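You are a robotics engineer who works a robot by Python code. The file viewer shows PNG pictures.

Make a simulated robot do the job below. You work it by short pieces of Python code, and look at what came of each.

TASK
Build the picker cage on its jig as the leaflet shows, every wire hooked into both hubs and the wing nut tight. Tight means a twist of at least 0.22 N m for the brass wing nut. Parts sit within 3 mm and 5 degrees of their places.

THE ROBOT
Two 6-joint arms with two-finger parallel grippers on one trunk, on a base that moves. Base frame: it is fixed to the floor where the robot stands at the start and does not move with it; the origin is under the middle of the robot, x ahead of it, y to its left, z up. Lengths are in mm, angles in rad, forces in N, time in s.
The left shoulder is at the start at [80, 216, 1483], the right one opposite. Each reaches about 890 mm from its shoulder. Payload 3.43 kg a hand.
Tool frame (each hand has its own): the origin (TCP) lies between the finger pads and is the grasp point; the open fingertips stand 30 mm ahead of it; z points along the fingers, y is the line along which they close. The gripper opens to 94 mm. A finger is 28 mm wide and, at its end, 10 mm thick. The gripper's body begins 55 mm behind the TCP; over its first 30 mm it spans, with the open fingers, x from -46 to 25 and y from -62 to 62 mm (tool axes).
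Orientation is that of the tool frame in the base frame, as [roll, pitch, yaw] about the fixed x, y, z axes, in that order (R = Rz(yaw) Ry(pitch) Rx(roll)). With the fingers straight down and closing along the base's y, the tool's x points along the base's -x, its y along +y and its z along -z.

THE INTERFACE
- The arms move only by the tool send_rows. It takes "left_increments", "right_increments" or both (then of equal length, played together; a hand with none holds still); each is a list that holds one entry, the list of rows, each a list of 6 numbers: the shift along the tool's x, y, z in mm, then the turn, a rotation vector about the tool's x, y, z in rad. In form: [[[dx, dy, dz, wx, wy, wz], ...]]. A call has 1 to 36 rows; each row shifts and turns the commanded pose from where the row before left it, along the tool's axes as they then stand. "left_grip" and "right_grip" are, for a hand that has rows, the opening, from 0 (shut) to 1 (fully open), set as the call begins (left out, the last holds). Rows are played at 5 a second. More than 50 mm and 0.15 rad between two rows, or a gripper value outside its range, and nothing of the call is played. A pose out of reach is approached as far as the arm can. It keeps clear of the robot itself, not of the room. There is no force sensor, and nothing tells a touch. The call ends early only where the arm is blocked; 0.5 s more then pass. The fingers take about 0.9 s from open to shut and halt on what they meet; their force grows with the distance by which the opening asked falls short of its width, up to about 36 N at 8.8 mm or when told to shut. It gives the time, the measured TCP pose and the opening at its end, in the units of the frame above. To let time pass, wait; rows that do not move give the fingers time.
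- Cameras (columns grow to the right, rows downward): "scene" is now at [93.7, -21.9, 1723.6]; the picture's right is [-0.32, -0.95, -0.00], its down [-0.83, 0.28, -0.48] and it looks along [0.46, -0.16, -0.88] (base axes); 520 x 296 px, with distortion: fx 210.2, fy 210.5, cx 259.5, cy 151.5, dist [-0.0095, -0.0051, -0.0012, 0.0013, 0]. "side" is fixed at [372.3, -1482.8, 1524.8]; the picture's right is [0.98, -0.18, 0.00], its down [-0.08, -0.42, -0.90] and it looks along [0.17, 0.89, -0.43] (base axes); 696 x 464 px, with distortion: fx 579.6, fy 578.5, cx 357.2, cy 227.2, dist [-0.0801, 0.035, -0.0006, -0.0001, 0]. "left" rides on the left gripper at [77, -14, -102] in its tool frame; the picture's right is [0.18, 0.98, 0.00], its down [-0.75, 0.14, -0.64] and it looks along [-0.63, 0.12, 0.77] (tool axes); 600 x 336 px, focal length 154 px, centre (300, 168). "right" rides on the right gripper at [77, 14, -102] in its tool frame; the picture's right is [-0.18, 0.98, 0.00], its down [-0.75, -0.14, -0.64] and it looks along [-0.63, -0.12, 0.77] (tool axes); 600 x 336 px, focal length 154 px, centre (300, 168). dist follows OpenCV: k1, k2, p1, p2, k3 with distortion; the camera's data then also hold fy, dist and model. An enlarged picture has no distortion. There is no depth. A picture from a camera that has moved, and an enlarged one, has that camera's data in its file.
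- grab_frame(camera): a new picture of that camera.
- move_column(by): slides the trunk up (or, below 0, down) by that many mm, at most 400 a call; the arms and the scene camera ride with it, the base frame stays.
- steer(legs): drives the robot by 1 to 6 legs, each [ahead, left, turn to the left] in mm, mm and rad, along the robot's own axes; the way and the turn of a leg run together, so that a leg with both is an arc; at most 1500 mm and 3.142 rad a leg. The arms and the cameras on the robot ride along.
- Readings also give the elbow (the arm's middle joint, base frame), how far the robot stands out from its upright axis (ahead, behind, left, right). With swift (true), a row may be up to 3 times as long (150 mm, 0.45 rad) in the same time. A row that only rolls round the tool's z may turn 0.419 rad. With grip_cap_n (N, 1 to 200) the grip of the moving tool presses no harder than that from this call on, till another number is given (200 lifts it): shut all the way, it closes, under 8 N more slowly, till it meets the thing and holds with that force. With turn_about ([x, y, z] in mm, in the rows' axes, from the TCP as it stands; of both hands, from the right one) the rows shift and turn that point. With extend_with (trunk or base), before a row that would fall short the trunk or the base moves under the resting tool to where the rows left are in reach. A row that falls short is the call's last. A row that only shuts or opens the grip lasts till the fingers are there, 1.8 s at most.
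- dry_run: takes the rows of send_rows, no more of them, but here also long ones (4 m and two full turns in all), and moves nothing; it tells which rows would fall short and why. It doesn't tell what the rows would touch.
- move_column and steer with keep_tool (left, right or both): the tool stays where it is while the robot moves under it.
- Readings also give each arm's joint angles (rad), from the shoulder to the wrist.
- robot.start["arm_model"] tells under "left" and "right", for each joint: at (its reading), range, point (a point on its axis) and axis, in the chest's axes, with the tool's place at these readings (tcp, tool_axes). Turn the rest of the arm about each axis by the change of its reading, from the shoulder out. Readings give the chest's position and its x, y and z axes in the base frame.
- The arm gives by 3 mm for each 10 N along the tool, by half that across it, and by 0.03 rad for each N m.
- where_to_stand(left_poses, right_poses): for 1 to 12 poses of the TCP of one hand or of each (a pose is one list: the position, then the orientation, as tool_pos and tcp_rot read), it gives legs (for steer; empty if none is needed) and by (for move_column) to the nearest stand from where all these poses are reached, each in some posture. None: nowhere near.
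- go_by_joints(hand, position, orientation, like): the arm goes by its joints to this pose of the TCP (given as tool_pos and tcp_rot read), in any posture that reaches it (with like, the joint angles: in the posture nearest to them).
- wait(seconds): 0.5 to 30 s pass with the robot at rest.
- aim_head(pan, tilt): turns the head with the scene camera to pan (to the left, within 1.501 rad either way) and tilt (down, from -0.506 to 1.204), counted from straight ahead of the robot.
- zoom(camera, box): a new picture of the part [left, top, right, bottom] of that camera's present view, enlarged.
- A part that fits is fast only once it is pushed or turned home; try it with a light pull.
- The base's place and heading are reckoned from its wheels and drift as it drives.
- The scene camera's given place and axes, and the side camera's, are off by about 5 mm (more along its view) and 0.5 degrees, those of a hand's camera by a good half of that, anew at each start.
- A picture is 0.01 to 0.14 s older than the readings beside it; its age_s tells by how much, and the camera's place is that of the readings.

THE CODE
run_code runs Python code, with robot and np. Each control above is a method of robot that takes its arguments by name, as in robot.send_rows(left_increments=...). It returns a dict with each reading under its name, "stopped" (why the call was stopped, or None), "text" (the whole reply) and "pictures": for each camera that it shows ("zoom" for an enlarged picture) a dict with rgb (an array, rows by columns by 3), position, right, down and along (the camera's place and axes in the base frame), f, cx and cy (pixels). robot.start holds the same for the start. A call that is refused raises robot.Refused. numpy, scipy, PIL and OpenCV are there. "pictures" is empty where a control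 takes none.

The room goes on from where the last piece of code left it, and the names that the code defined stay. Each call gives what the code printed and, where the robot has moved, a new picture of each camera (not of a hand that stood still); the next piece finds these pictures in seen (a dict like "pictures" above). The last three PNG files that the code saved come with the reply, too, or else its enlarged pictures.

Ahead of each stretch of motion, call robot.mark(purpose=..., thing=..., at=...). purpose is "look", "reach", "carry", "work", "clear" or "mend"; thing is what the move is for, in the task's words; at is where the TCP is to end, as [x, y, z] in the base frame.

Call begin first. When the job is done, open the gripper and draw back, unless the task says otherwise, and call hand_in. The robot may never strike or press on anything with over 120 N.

Request:
begin()

```text
The code runs in /workdir/runs/start0.
time: 0.0
left_tool_pos: [532.9, -11.4, 1075.7]
left_tcp_rot: [3.141, 0.003, 3.141]
left_grip_width: 93.9
left_joint angles: [-0.466, 0.489, 0.0, 1.524, 0.0, -2.011, 0.466]
left_elbow: [257.4, 126.6, 1179.2]
right_tool_pos: [259.6, -696.9, 1028.1]
right_tcp_rot: [3.141, 0.0, 3.141]
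right_grip_width: 94.1
right_joint angles: [1.215, 0.476, 0.0, 1.386, 0.0, -1.864, -1.215]
right_elbow: [149.9, -403.2, 1175.8]
trunk travel left (down, up): [-814.0, 26.0]
robot x, y, heading: [-0.3, -2.3, 0.002]
stands out: [584.0, 332.0, 309.0, 759.0]
chest position: [-0.5, 0.4, 1482.2]
chest axes: [[1.0, 0.0, -0.0002], [0.0, 1.0, 0.0002], [0.0002, -0.0002, 1.0]]
head pan, tilt: [-0.328, 1.068]
at 0 s; pictures: scene, right, left, side
```

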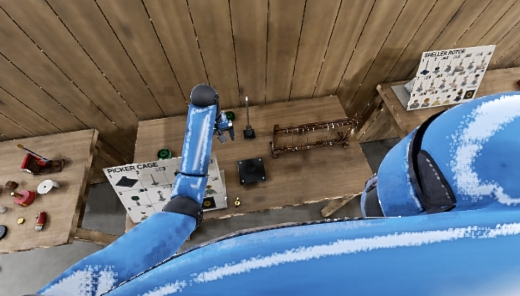

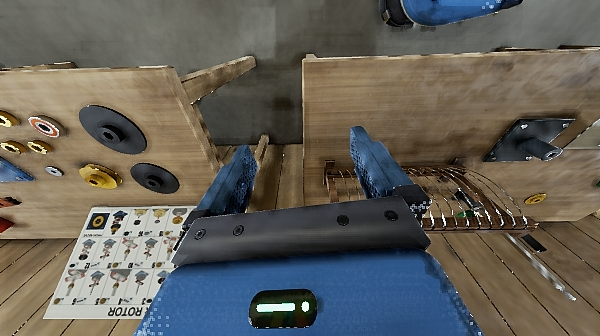

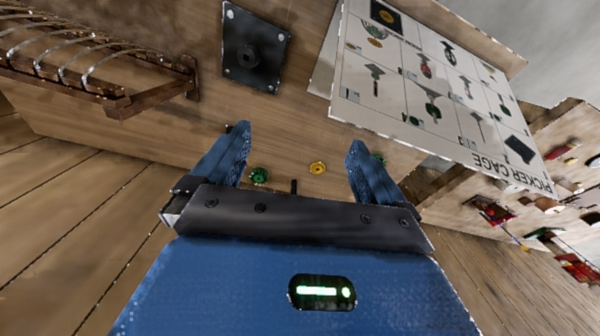

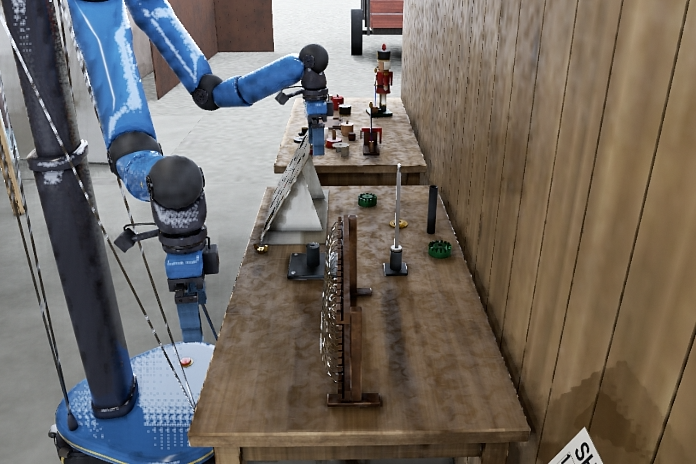

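```python
import os, json
from PIL import Image
print(robot.start.keys())
print(robot.start['arm_model'])
print({k:(v.keys()) for k,v in robot.start['pictures'].items()})
def sv(p,name,scale=1):
    im=Image.fromarray(np.asarray(p['rgb']).astype(np.uint8))
    if scale!=1: im=im.resize((int(im.width*scale),int(im.height*scale)),Image.LANCZOS)
    im.save(name)
r=robot.zoom(camera='left',box=[320,0,570,210]); print(r['text']); z=r['pictures']['zoom']; print(z['rgb'].shape)
Image.fromarray(z['rgb']).rotate(180).save('a.png')
r=robot.zoom(camera='scene',box=[95,145,235,230]); z=r['pictures']['zoom']; sv(z,'b.png')
r=robot.zoom(camera='scene',box=[200,80,380,215]); z=r['pictures']['zoom']; sv(z,'c.png')
```

```text
dict_keys(['stopped', 'text', 'time', 'left_tool_pos', 'left_tcp_rot', 'left_grip_width', 'left_joint angles', 'left_elbow', 'right_tool_pos', 'right_tcp_rot', 'right_grip_width', 'right_joint angles', 'right_elbow', 'trunk travel left (down, up)', 'robot x, y, heading', 'stands out', 'chest position', 'chest axes', 'head pan, tilt', 'pictures', 'arm_model'])
{'left': {'at': [-0.4667, 0.48834, 0.0, 1.52385, 0.0, -2.0101, 0.4667], 'range': [[-1.8675, 1.8675], [-1.15192, 2.16421], [0.0, 0.0], [0.03491, 2.56563], [-2.86234, 2.86234], [-2.00713, 2.00713], [-3.00197, 3.00197]], 'point': [[79.7, 215.9, 102.1], [79.7, 215.9, 0.2], [125.3, 192.9, -95.8], [260.8, 124.6, -302.5], [357.0, 76.1, -292.5], [531.3, -11.7, -200.2], [531.5, -11.8, -270.2]], 'axis': [[-0.0002, 0.0002, 1.0], [-0.45, -0.893, 0.0001], [0.0, 0.0, 0.0], [-0.45, -0.893, 0.0001], [-0.8074, 0.4068, -0.4273], [-0.45, -0.893, 0.0], [-0.002, 0.0011, 1.0]], 'slides': [False, False, False, False, False, False, False], 'tcp': [531.7, -11.9, -405.2], 'tool_axes': [[-1.0, 0.0, -0.002], [0.0, 1.0, -0.0011], [0.002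, -0.0011, -1.0]]}, 'right': {'at': [1.2144, 0.47647, 0.0, 1.38666, 0.0, -1.86314, -1.2144], 'range': [[-1.8675, 1.8675], [-1.15192, 2.16421], [0.0, 0.0], [0.03491, 2.56563], [-2.86234, 2.86234], [-2.00713, 2.00713], [-3.00197, 3.00197]], 'point': [[79.7, -215.4, 102.1], [79.7, -215.4, 0.3], [97.1, -262.1, -96.3], [149.3, -402.1, -304.8], [186.9, -503.2, -310.9], [259.1, -697.0, -248.6], [259.1, -697.0, -318.6]], 'axis': [[0.0002, -0.0002, -1.0], [-0.9371, -0.3489, -0.0001], [0.0, 0.0, 0.0], [-0.9371, -0.3489, -0.0001], [0.3341, -0.8973, 0.2884], [-0.9372, -0.3489, 0.0], [0.0001, -0.0001, -1.0]], 'slides': [False, False, False, False, False, False, False], 'tcp': [259.1, -697.0, -453.6], 'tool_axes': [[-1.0, 0.0, -0.0001], [0.0, 1.0, -0.0001], [0.0001, -0.0001, -1.0]]}}
{'scene': dict_keys(['position', 'right', 'down', 'along', 'f', 'cx', 'cy', 'fy', 'dist', 'model', 'age_s', 'rgb']), 'right': dict_keys(['position', 'right', 'down', 'along', 'f', 'cx', 'cy', 'age_s', 'rgb']), 'left': dict_keys(['position', 'right', 'down', 'along', 'f', 'cx', 'cy', 'age_s', 'rgb']), 'side': dict_keys(['position', 'right', 'down', 'along', 'f', 'cx', 'cy', 'fy', 'dist', 'model', 'age_s', 'rgb'])}
1.60 times; it has an f, cx and cy of its own
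(336, 600, 3)
at 0 s; pictures: a.png, b.png, c.png
```

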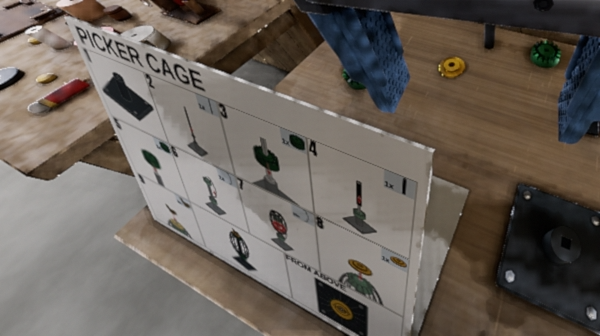

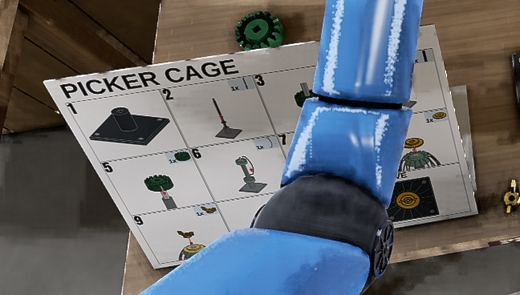

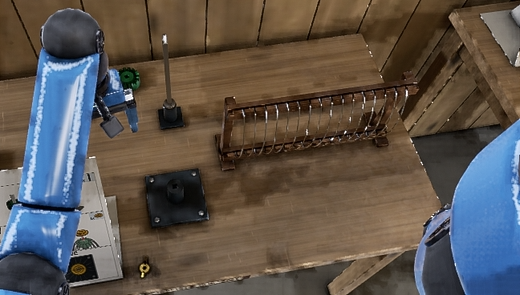

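```python
import cv2
def zoom(cam,box):
    r=robot.zoom(camera=cam,box=[int(b) for b in box]); return r['pictures']['zoom']
def proj(p,P):
    P=np.atleast_2d(np.array(P,float))-np.array(p['position'])
    x=P@np.array(p['right']);y=P@np.array(p['down']);z=P@np.array(p['along'])
    x=x/z;y=y/z
    if 'dist' in p and p['dist'] is not None:
        k1,k2,p1,p2,k3=p['dist']; r2=x*x+y*y; d=1+k1*r2+k2*r2**2+k3*r2**3
        x,y=x*d+2*p1*x*y+p2*(r2+2*x*x), y*d+p1*(r2+2*y*y)+2*p2*x*y
    return np.stack([p['cx']+p['f']*x,p['cy']+p.get('fy',p['f'])*y],1)
def ray(p,u,v):
    x=(u-p['cx'])/p['f']; y=(v-p['cy'])/p.get('fy',p['f'])
    if 'dist' in p and p['dist'] is not None:
        q=cv2.undistortPoints(np.array([[[x,y]]],float),np.eye(3),np.array(p['dist'],float))[0,0]; x,y=q
    d=np.array(p['right'])*x+np.array(p['down'])*y+np.array(p['along'])
    return np.array(p['position'],float),d/np.linalg.norm(d)
def onz(p,u,v,z):
    o,d=ray(p,u,v); return o+d*(z-o[2])/d[2]
def tri(obs):
    A=np.zeros((3,3));b=np.zeros(3);R=[]
    for p,u,v in obs:
        o,d=ray(p,u,v);M=np.eye(3)-np.outer(d,d);A+=M;b+=M@o;R.append((o,M))
    X=np.linalg.solve(A,b)
    return X,[round(float(np.linalg.norm(M@(X-o))),2) for o,M in R]
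np.set_printoptions(precision=2,suppress=True)
z=zoom('left',[330,0,430,56]); print({k:v for k,v in z.items() if k!='rgb'})
S0=robot.start['pictures']
print({k:v for k,v in S0['scene'].items() if k!='rgb'})
a=[]
for box in ([325,0,425,56],[325,45,425,101],[325,85,425,141],[400,40,500,96],[400,85,500,141],[460,90,560,146]):
    z=zoom('left',box); a.append(np.rot90(z['rgb'],2))
Image.fromarray(np.vstack([np.hstack([a[5],a[4]]),np.hstack([a[3],a[2]]),np.hstack([a[0],a[1]])])).save('a.png')
```

```text
{'position': array([ 455.6,  -26.6, 1178. ]), 'right': array([-0.18,  0.98, -0.  ]), 'down': array([0.75, 0.14, 0.64]), 'along': array([ 0.63,  0.12, -0.77]), 'f': 926.9, 'cx': -180.0, 'cy': 1008.0, 'age_s': 0.047}
{'position': array([  93.7,  -21.9, 1723.6]), 'right': array([-0.32, -0.95, -0.  ]), 'down': array([-0.83,  0.28, -0.48]), 'along': array([ 0.46, -0.16, -0.88]), 'f': 210.2, 'cx': 259.5, 'cy': 151.5, 'fy': 210.5, 'dist': array([-0.01, -0.01, -0.  ,  0.  ,  0.  ]), 'model': 'radial', 'age_s': 0.041}
at 0 s; pictures: a.png
```

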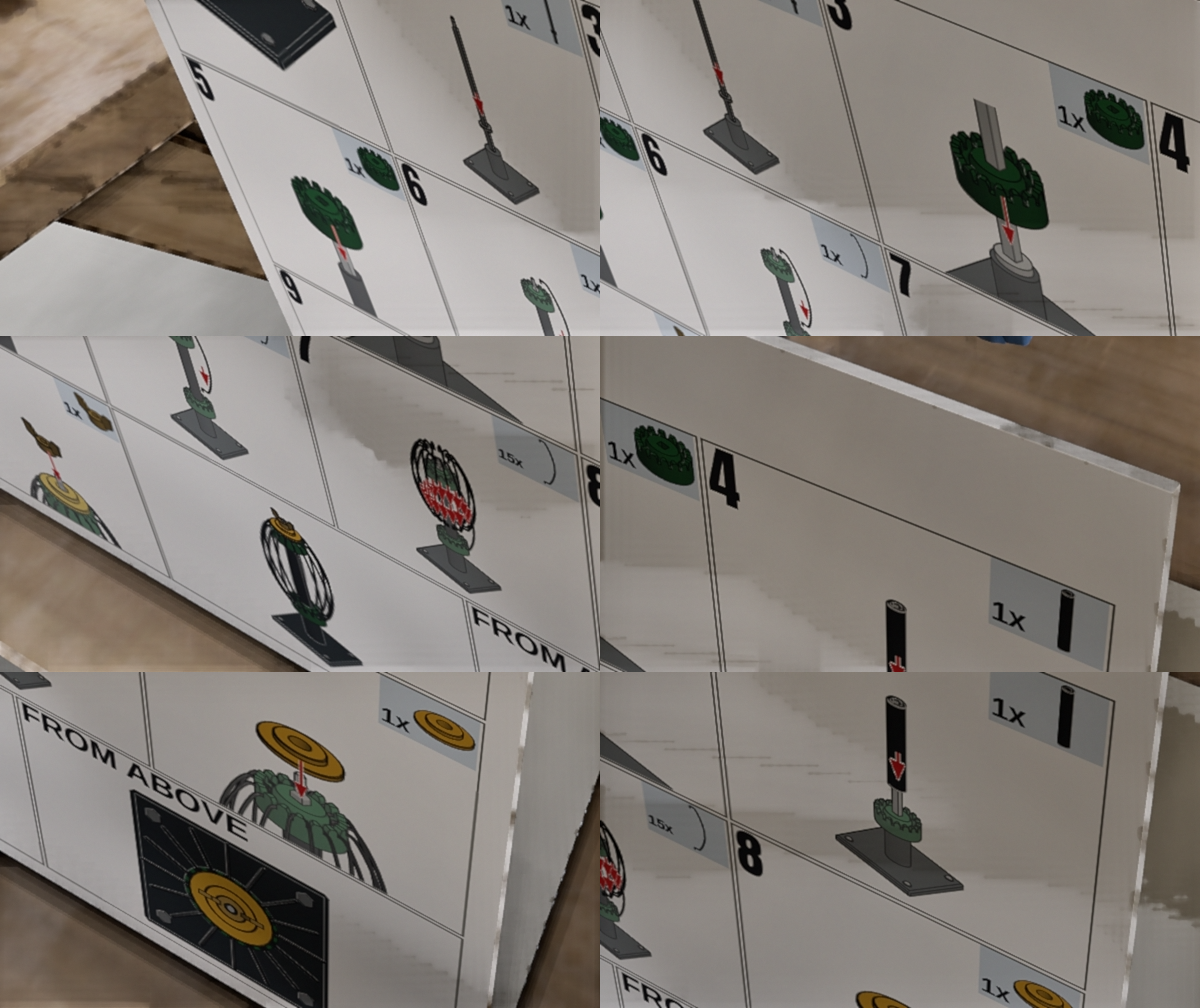

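```python
def mosaic(cam,box,k=6):
    # returns a camera dict w/ rgb covering box at k times
    W,H={'left':(600,336),'right':(600,336),'scene':(520,296),'side':(696,464)}[cam]
    w=int(np.ceil(W/k));h=int(np.ceil(H/k))
    zs=[]
    l,t,r,b=box
    xs=list(np.linspace(l,max(l,r-w),int(np.ceil(max(0,r-l-w)/(w-6)))+1)); ys=list(np.linspace(t,max(t,b-h),int(np.ceil(max(0,b-t-h)/(h-6)))+1))
    for y in ys:
        for x in xs:
            x0=int(min(max(x,0),W-w));y0=int(min(max(y,0),H-h))
            zs.append(zoom(cam,[x0,y0,x0+w,y0+h]))
    f=zs[0]['f']
    ext=np.array([[(-z['cx'])*f/z['f'],(-z['cy'])*f/z['f'],(z['rgb'].shape[1]-z['cx'])*f/z['f'],(z['rgb'].shape[0]-z['cy'])*f/z['f']] for z in zs])
    x0,y0=ext[:,0].min(),ext[:,1].min();x1,y1=ext[:,2].max(),ext[:,3].max()
    Wm,Hm=int(x1-x0),int(y1-y0)
    acc=np.zeros((Hm,Wm,3),np.float32);ws=np.zeros((Hm,Wm),np.float32)
    for z in zs:
        s=f/z['f'];M=np.array([[s,0,-z['cx']*s-x0],[0,s,-z['cy']*s-y0]])
        hh,ww=z['rgb'].shape[:2]
        wt=np.minimum.outer(np.minimum(np.arange(hh)+1,hh-np.arange(hh)),np.minimum(np.arange(ww)+1,ww-np.arange(ww))).astype(np.float32)
        w2=cv2.warpAffine(wt,M,(Wm,Hm)); acc+=cv2.warpAffine(z['rgb'].astype(np.float32),M,(Wm,Hm),flags=cv2.INTER_CUBIC,borderMode=cv2.BORDER_REPLICATE)*w2[...,None]; ws+=w2
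    out={k_:zs[0][k_] for k_ in ('position','right','down','along')}
    out.update(f=f,cx=-x0,cy=-y0,rgb=np.clip(acc/np.maximum(ws,1e-3)[...,None],0,255).astype(np.uint8))
    return out
mL=mosaic('left',[322,0,560,205]); print(mL['rgb'].shape,mL['f'],mL['cx'],mL['cy'])
sv(mL,'a.png')
mS=mosaic('scene',[98,145,232,228]); sv(mS,'b.png',1.5); print(mS['rgb'].shape)
```

```text
(1230, 1428, 3) 926.9 -132.0 1008.0
(491, 802, 3)
at 0 s; pictures: a.png, b.png
```

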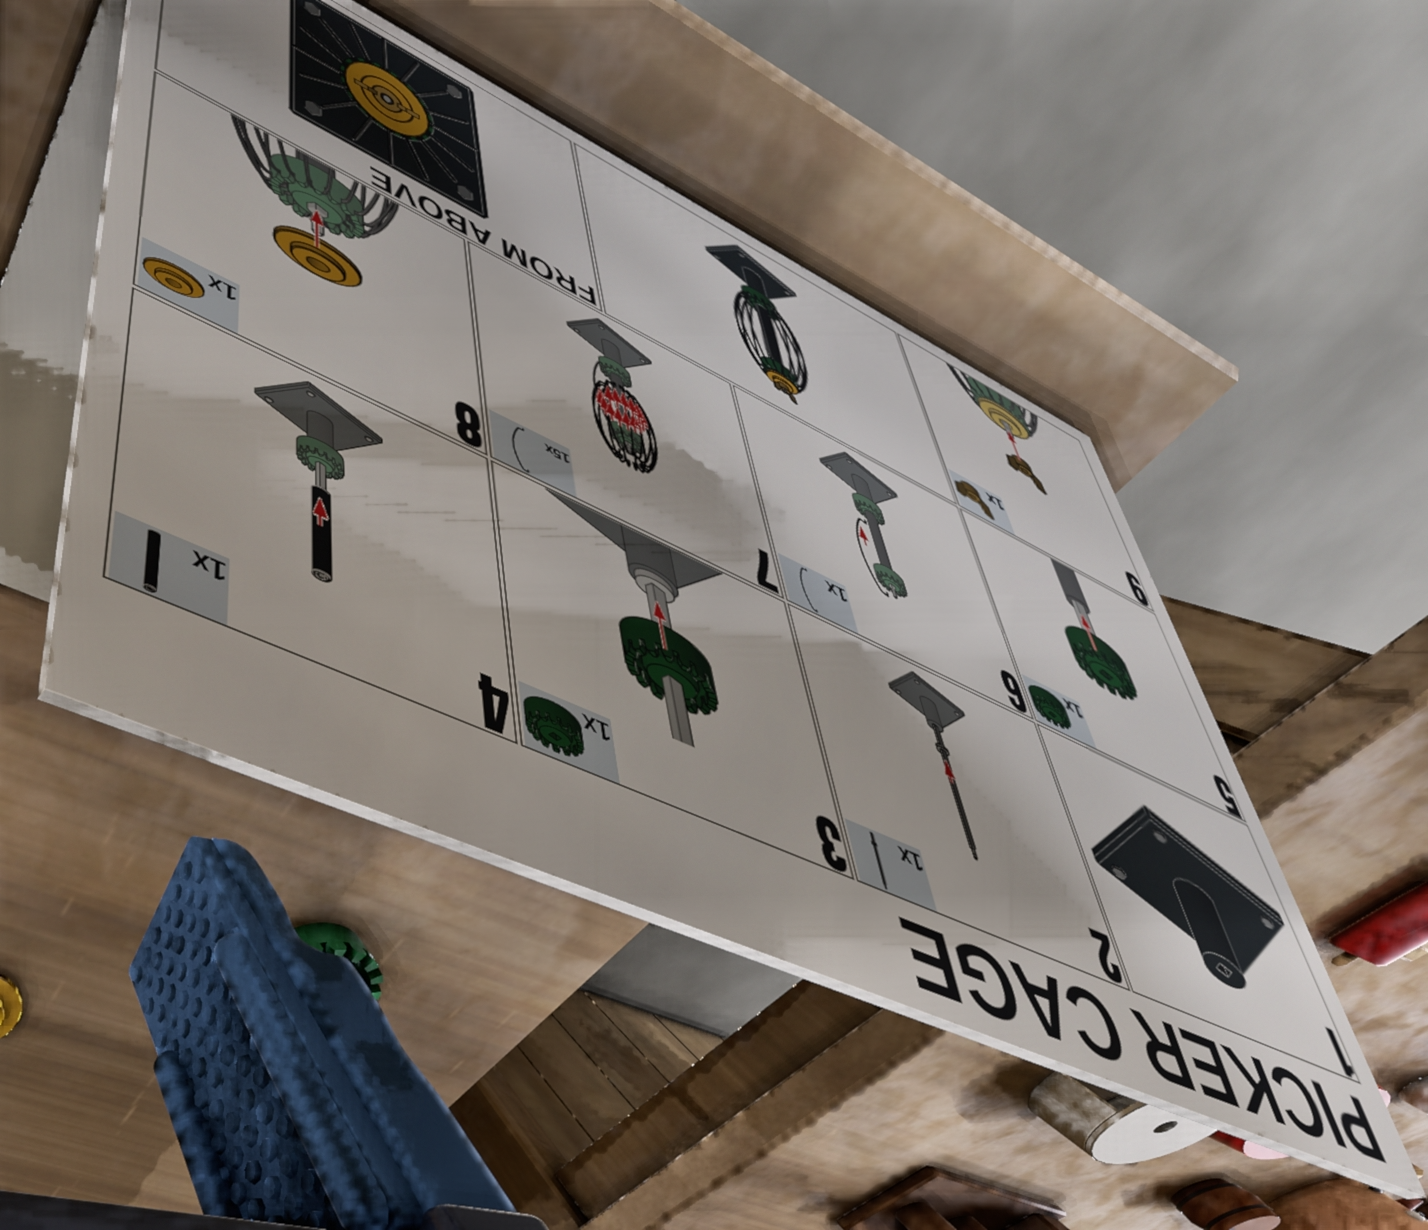

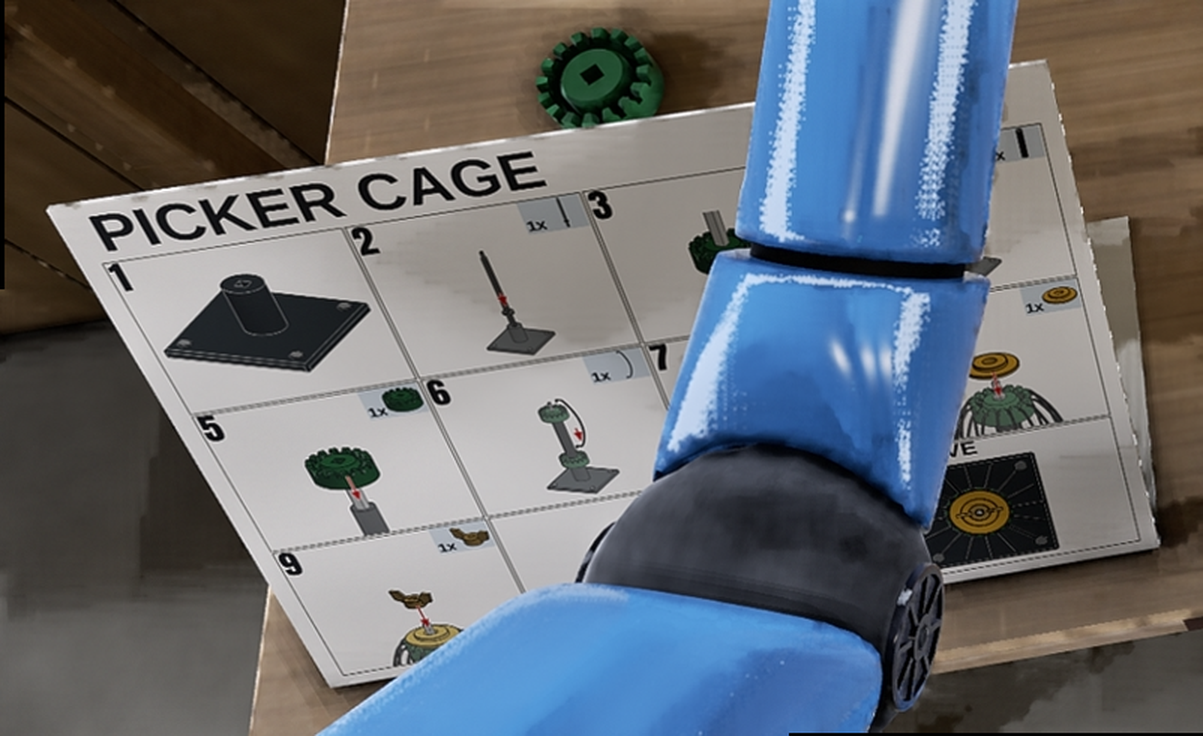

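```python
TL=tri([(mL,1360,1082),(mS,103/1.5,264/1.5)]);TR=tri([(mL,105,577),(mS,1042/1.5,123/1.5)]);R8=tri([(mL,156,72),(mS,1110/1.5,417/1.5)]);L9=tri([(mL,1155,612),(mS,273/1.5,552/1.5)])
print(TL,TR,R8,L9)
w=np.linalg.norm(TL[0]-TR[0]);h=np.linalg.norm(TR[0]-R8[0]);print(w,h)
k=5
H=cv2.getPerspectiveTransform(np.float32([[1360,1082],[105,577],[156,72],[1155,612]]),np.float32([[10,10],[10+w*k,10],[10+w*k,10+h*k],[10,10+h*k]]))
im=cv2.warpPerspective(mL['rgb'],H,(int(w*k+20),int(h*k*1.5+20)),flags=cv2.INTER_CUBIC)
Image.fromarray(im).save('a.png')
mS2=mosaic('scene',[205,85,370,212]); sv(mS2,'b.png',1.5); print(mS2['rgb'].shape)
mD=mosaic('side',[245,150,470,415]); sv(mD,'c.png'); print(mD['rgb'].shape)
```

```text
(array([560.66, 420.4 , 991.24]), [1.76, 1.76]) (array([496.19,  25.7 , 995.94]), [0.84, 0.84]) (array([411.86,  40.25, 842.99]), [0.95, 0.95]) (array([474.75, 432.67, 841.98]), [1.74, 1.74])
399.9558073117209 175.25843319678563
(750, 983, 3)
(1569, 1354, 3)
at 0 s; pictures: b.png, c.png
```

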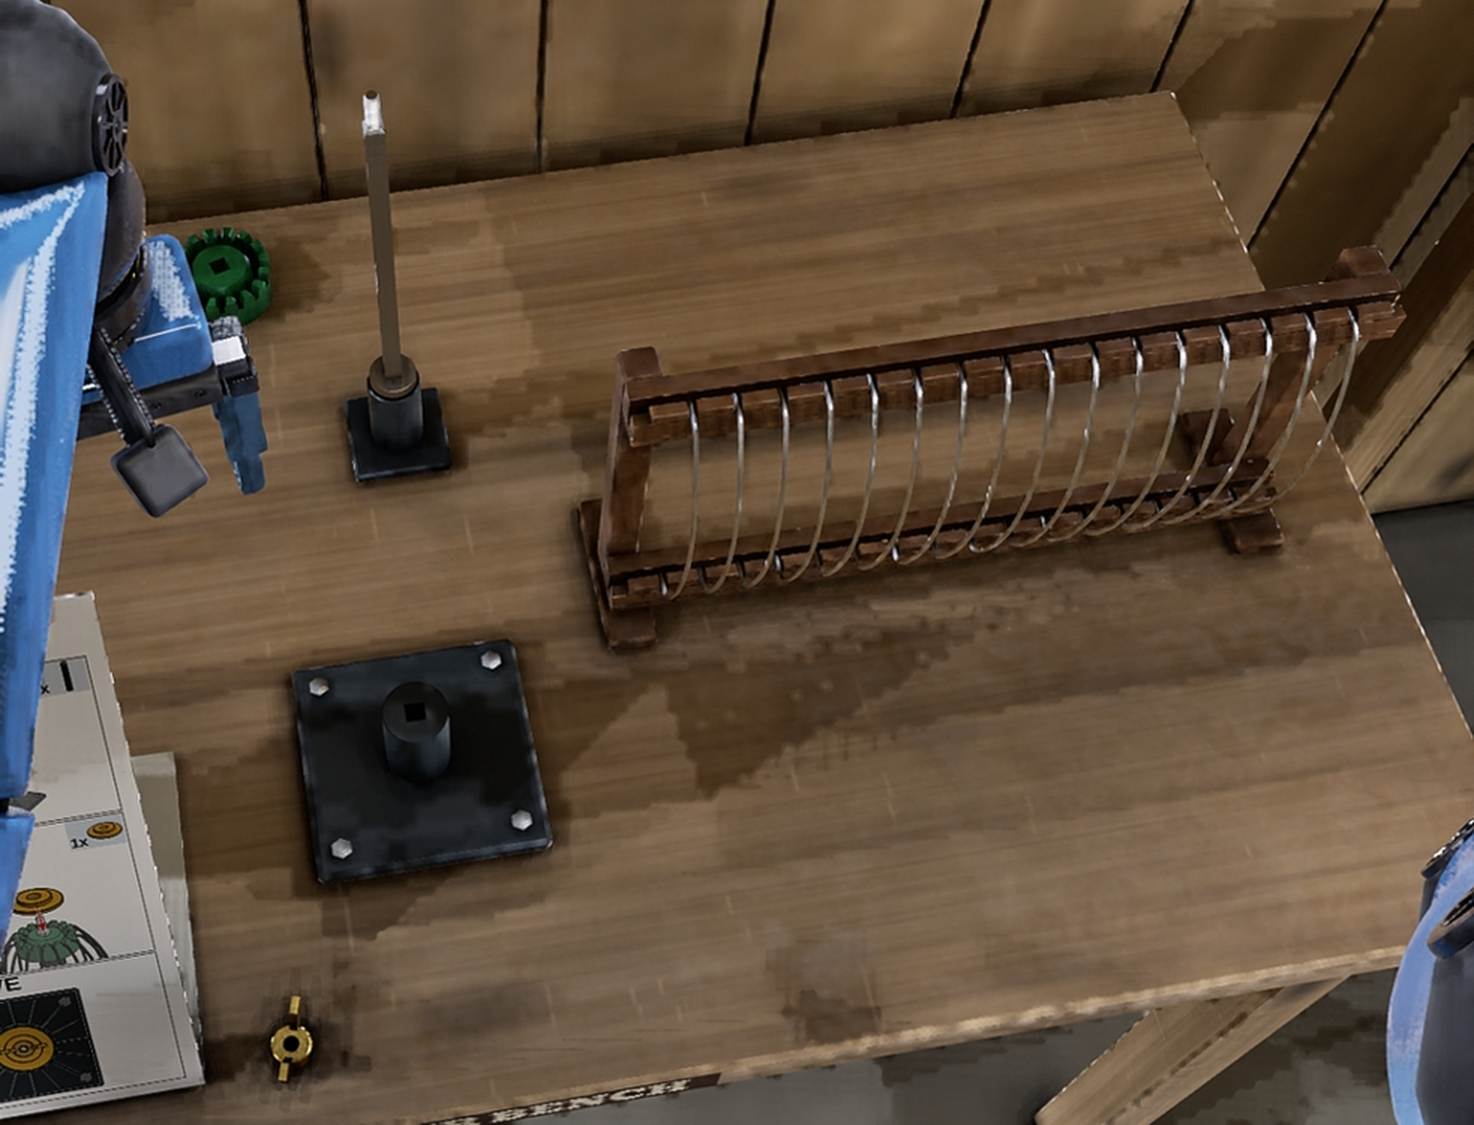

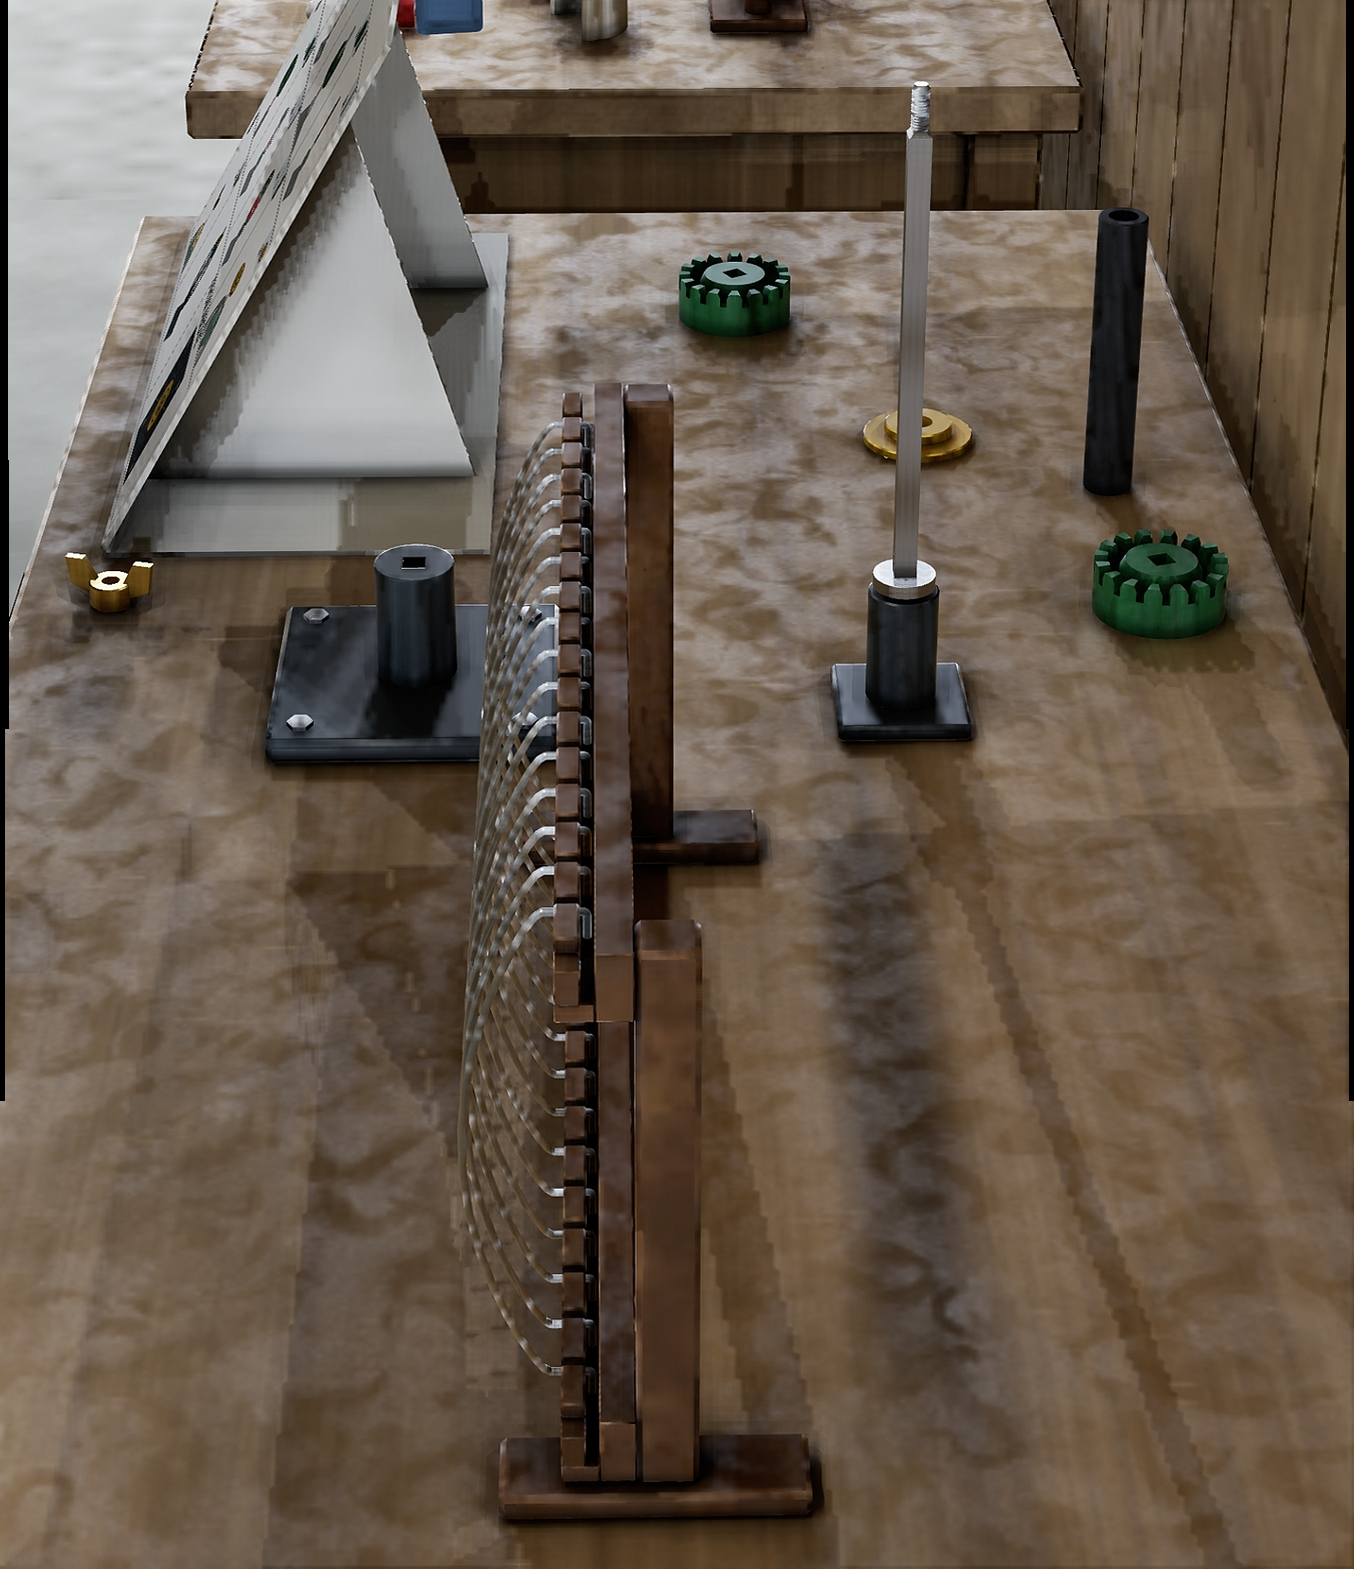

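View /workdir/runs/start0/a.png

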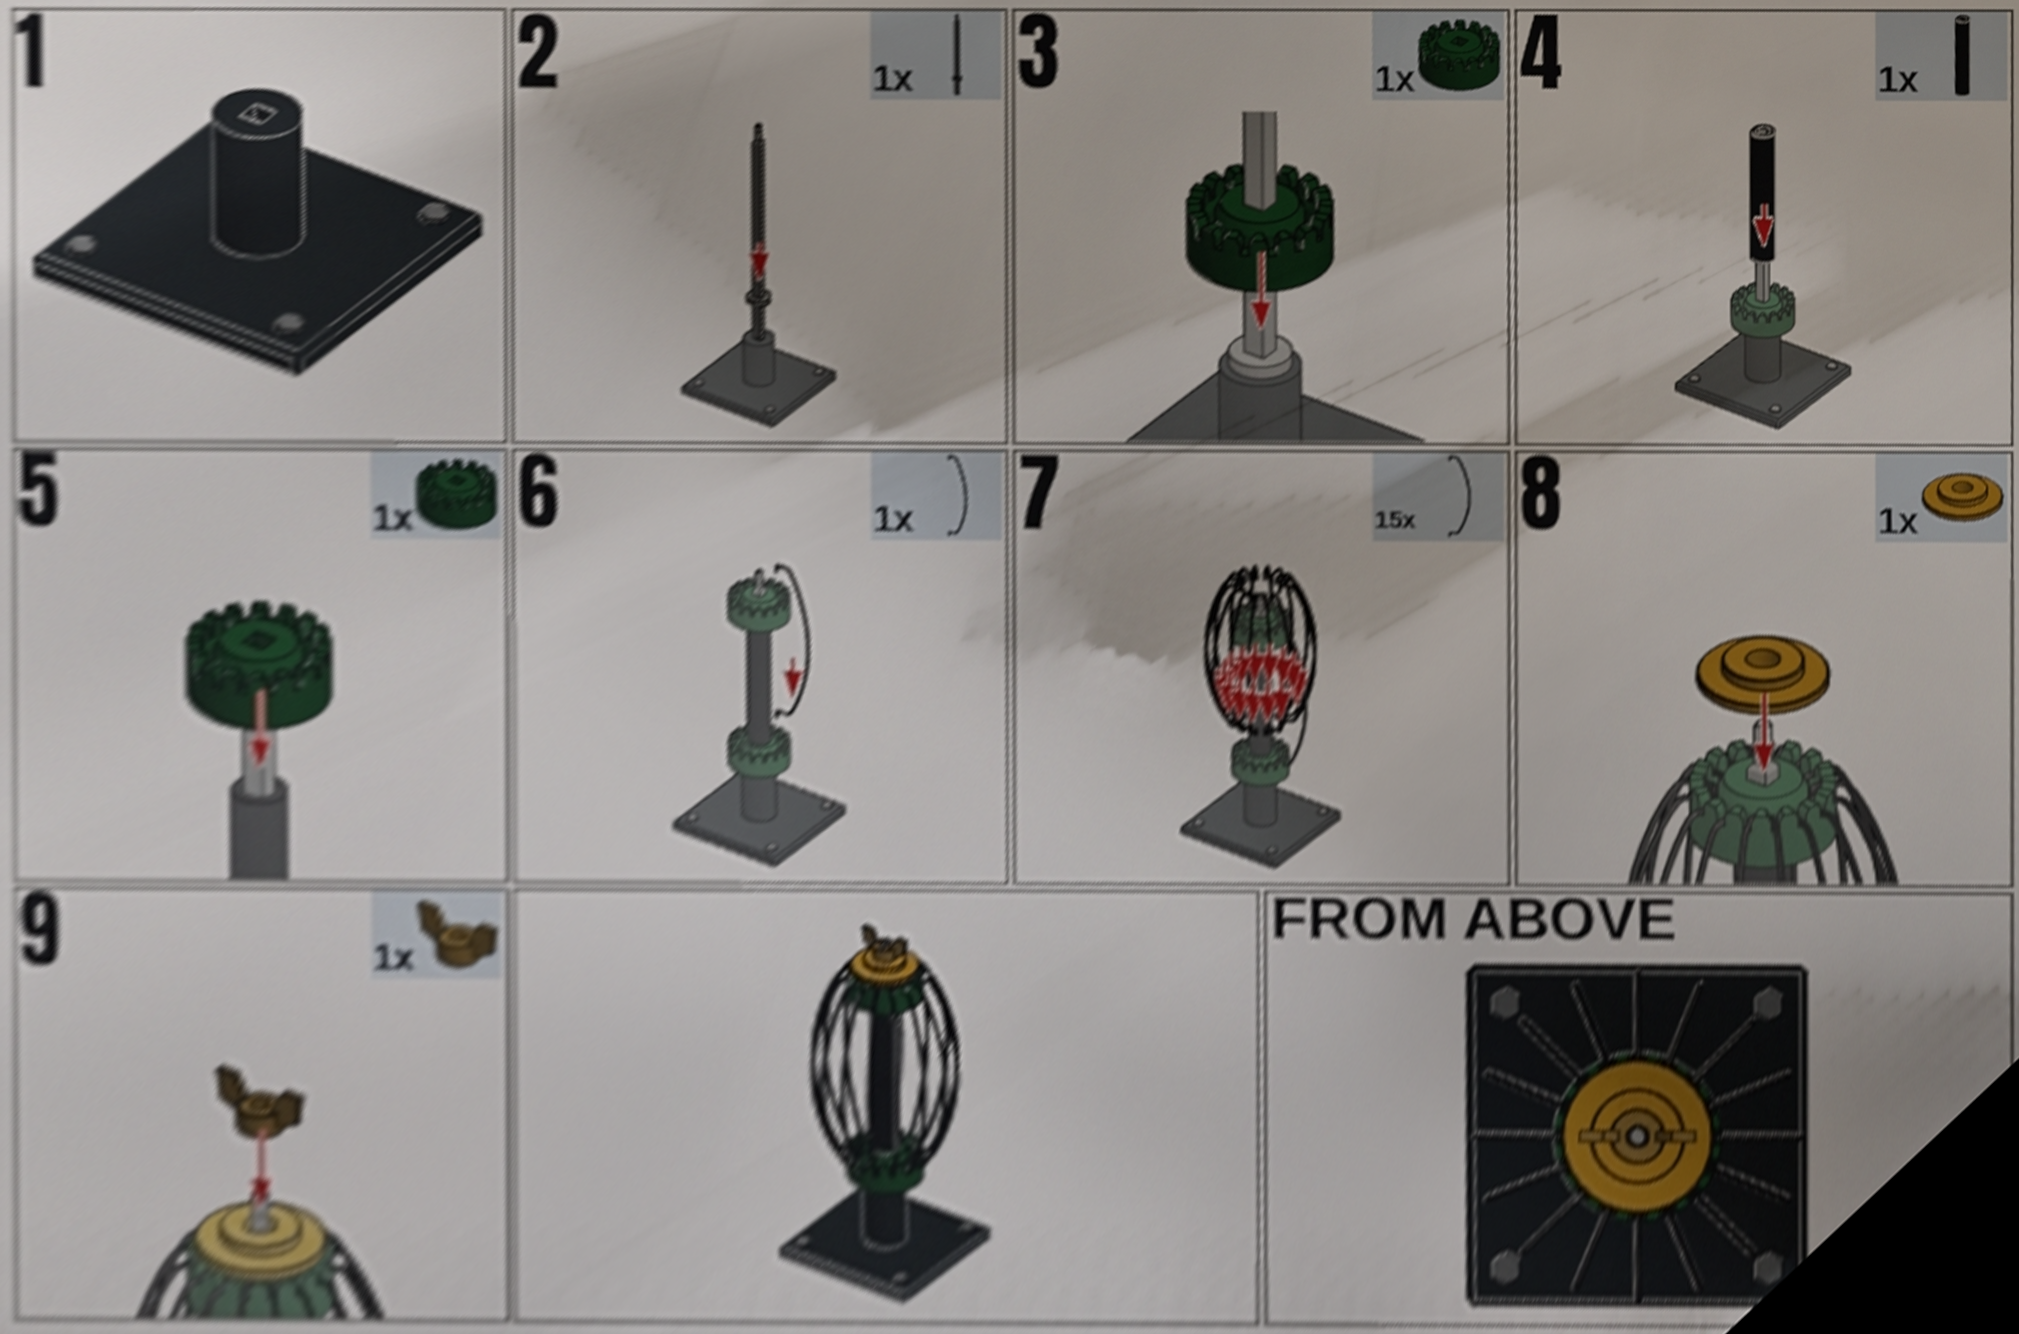

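```python
mL2=mosaic('left',[130,0,340,200]); sv(mL2,'a.png'); print(mL2['rgb'].shape)
mR=mosaic('right',[315,110,600,310]); sv(mR,'b.png'); print(mR['rgb'].shape)
mL3=mosaic('left',[0,0,210,130]); sv(mL3,'c.png'); print(mL3['rgb'].shape)
```

```text
(1200, 1260, 3)
(1200, 1710, 3)
(780, 1260, 3)
at 0 s; pictures: a.png, b.png, c.png
```

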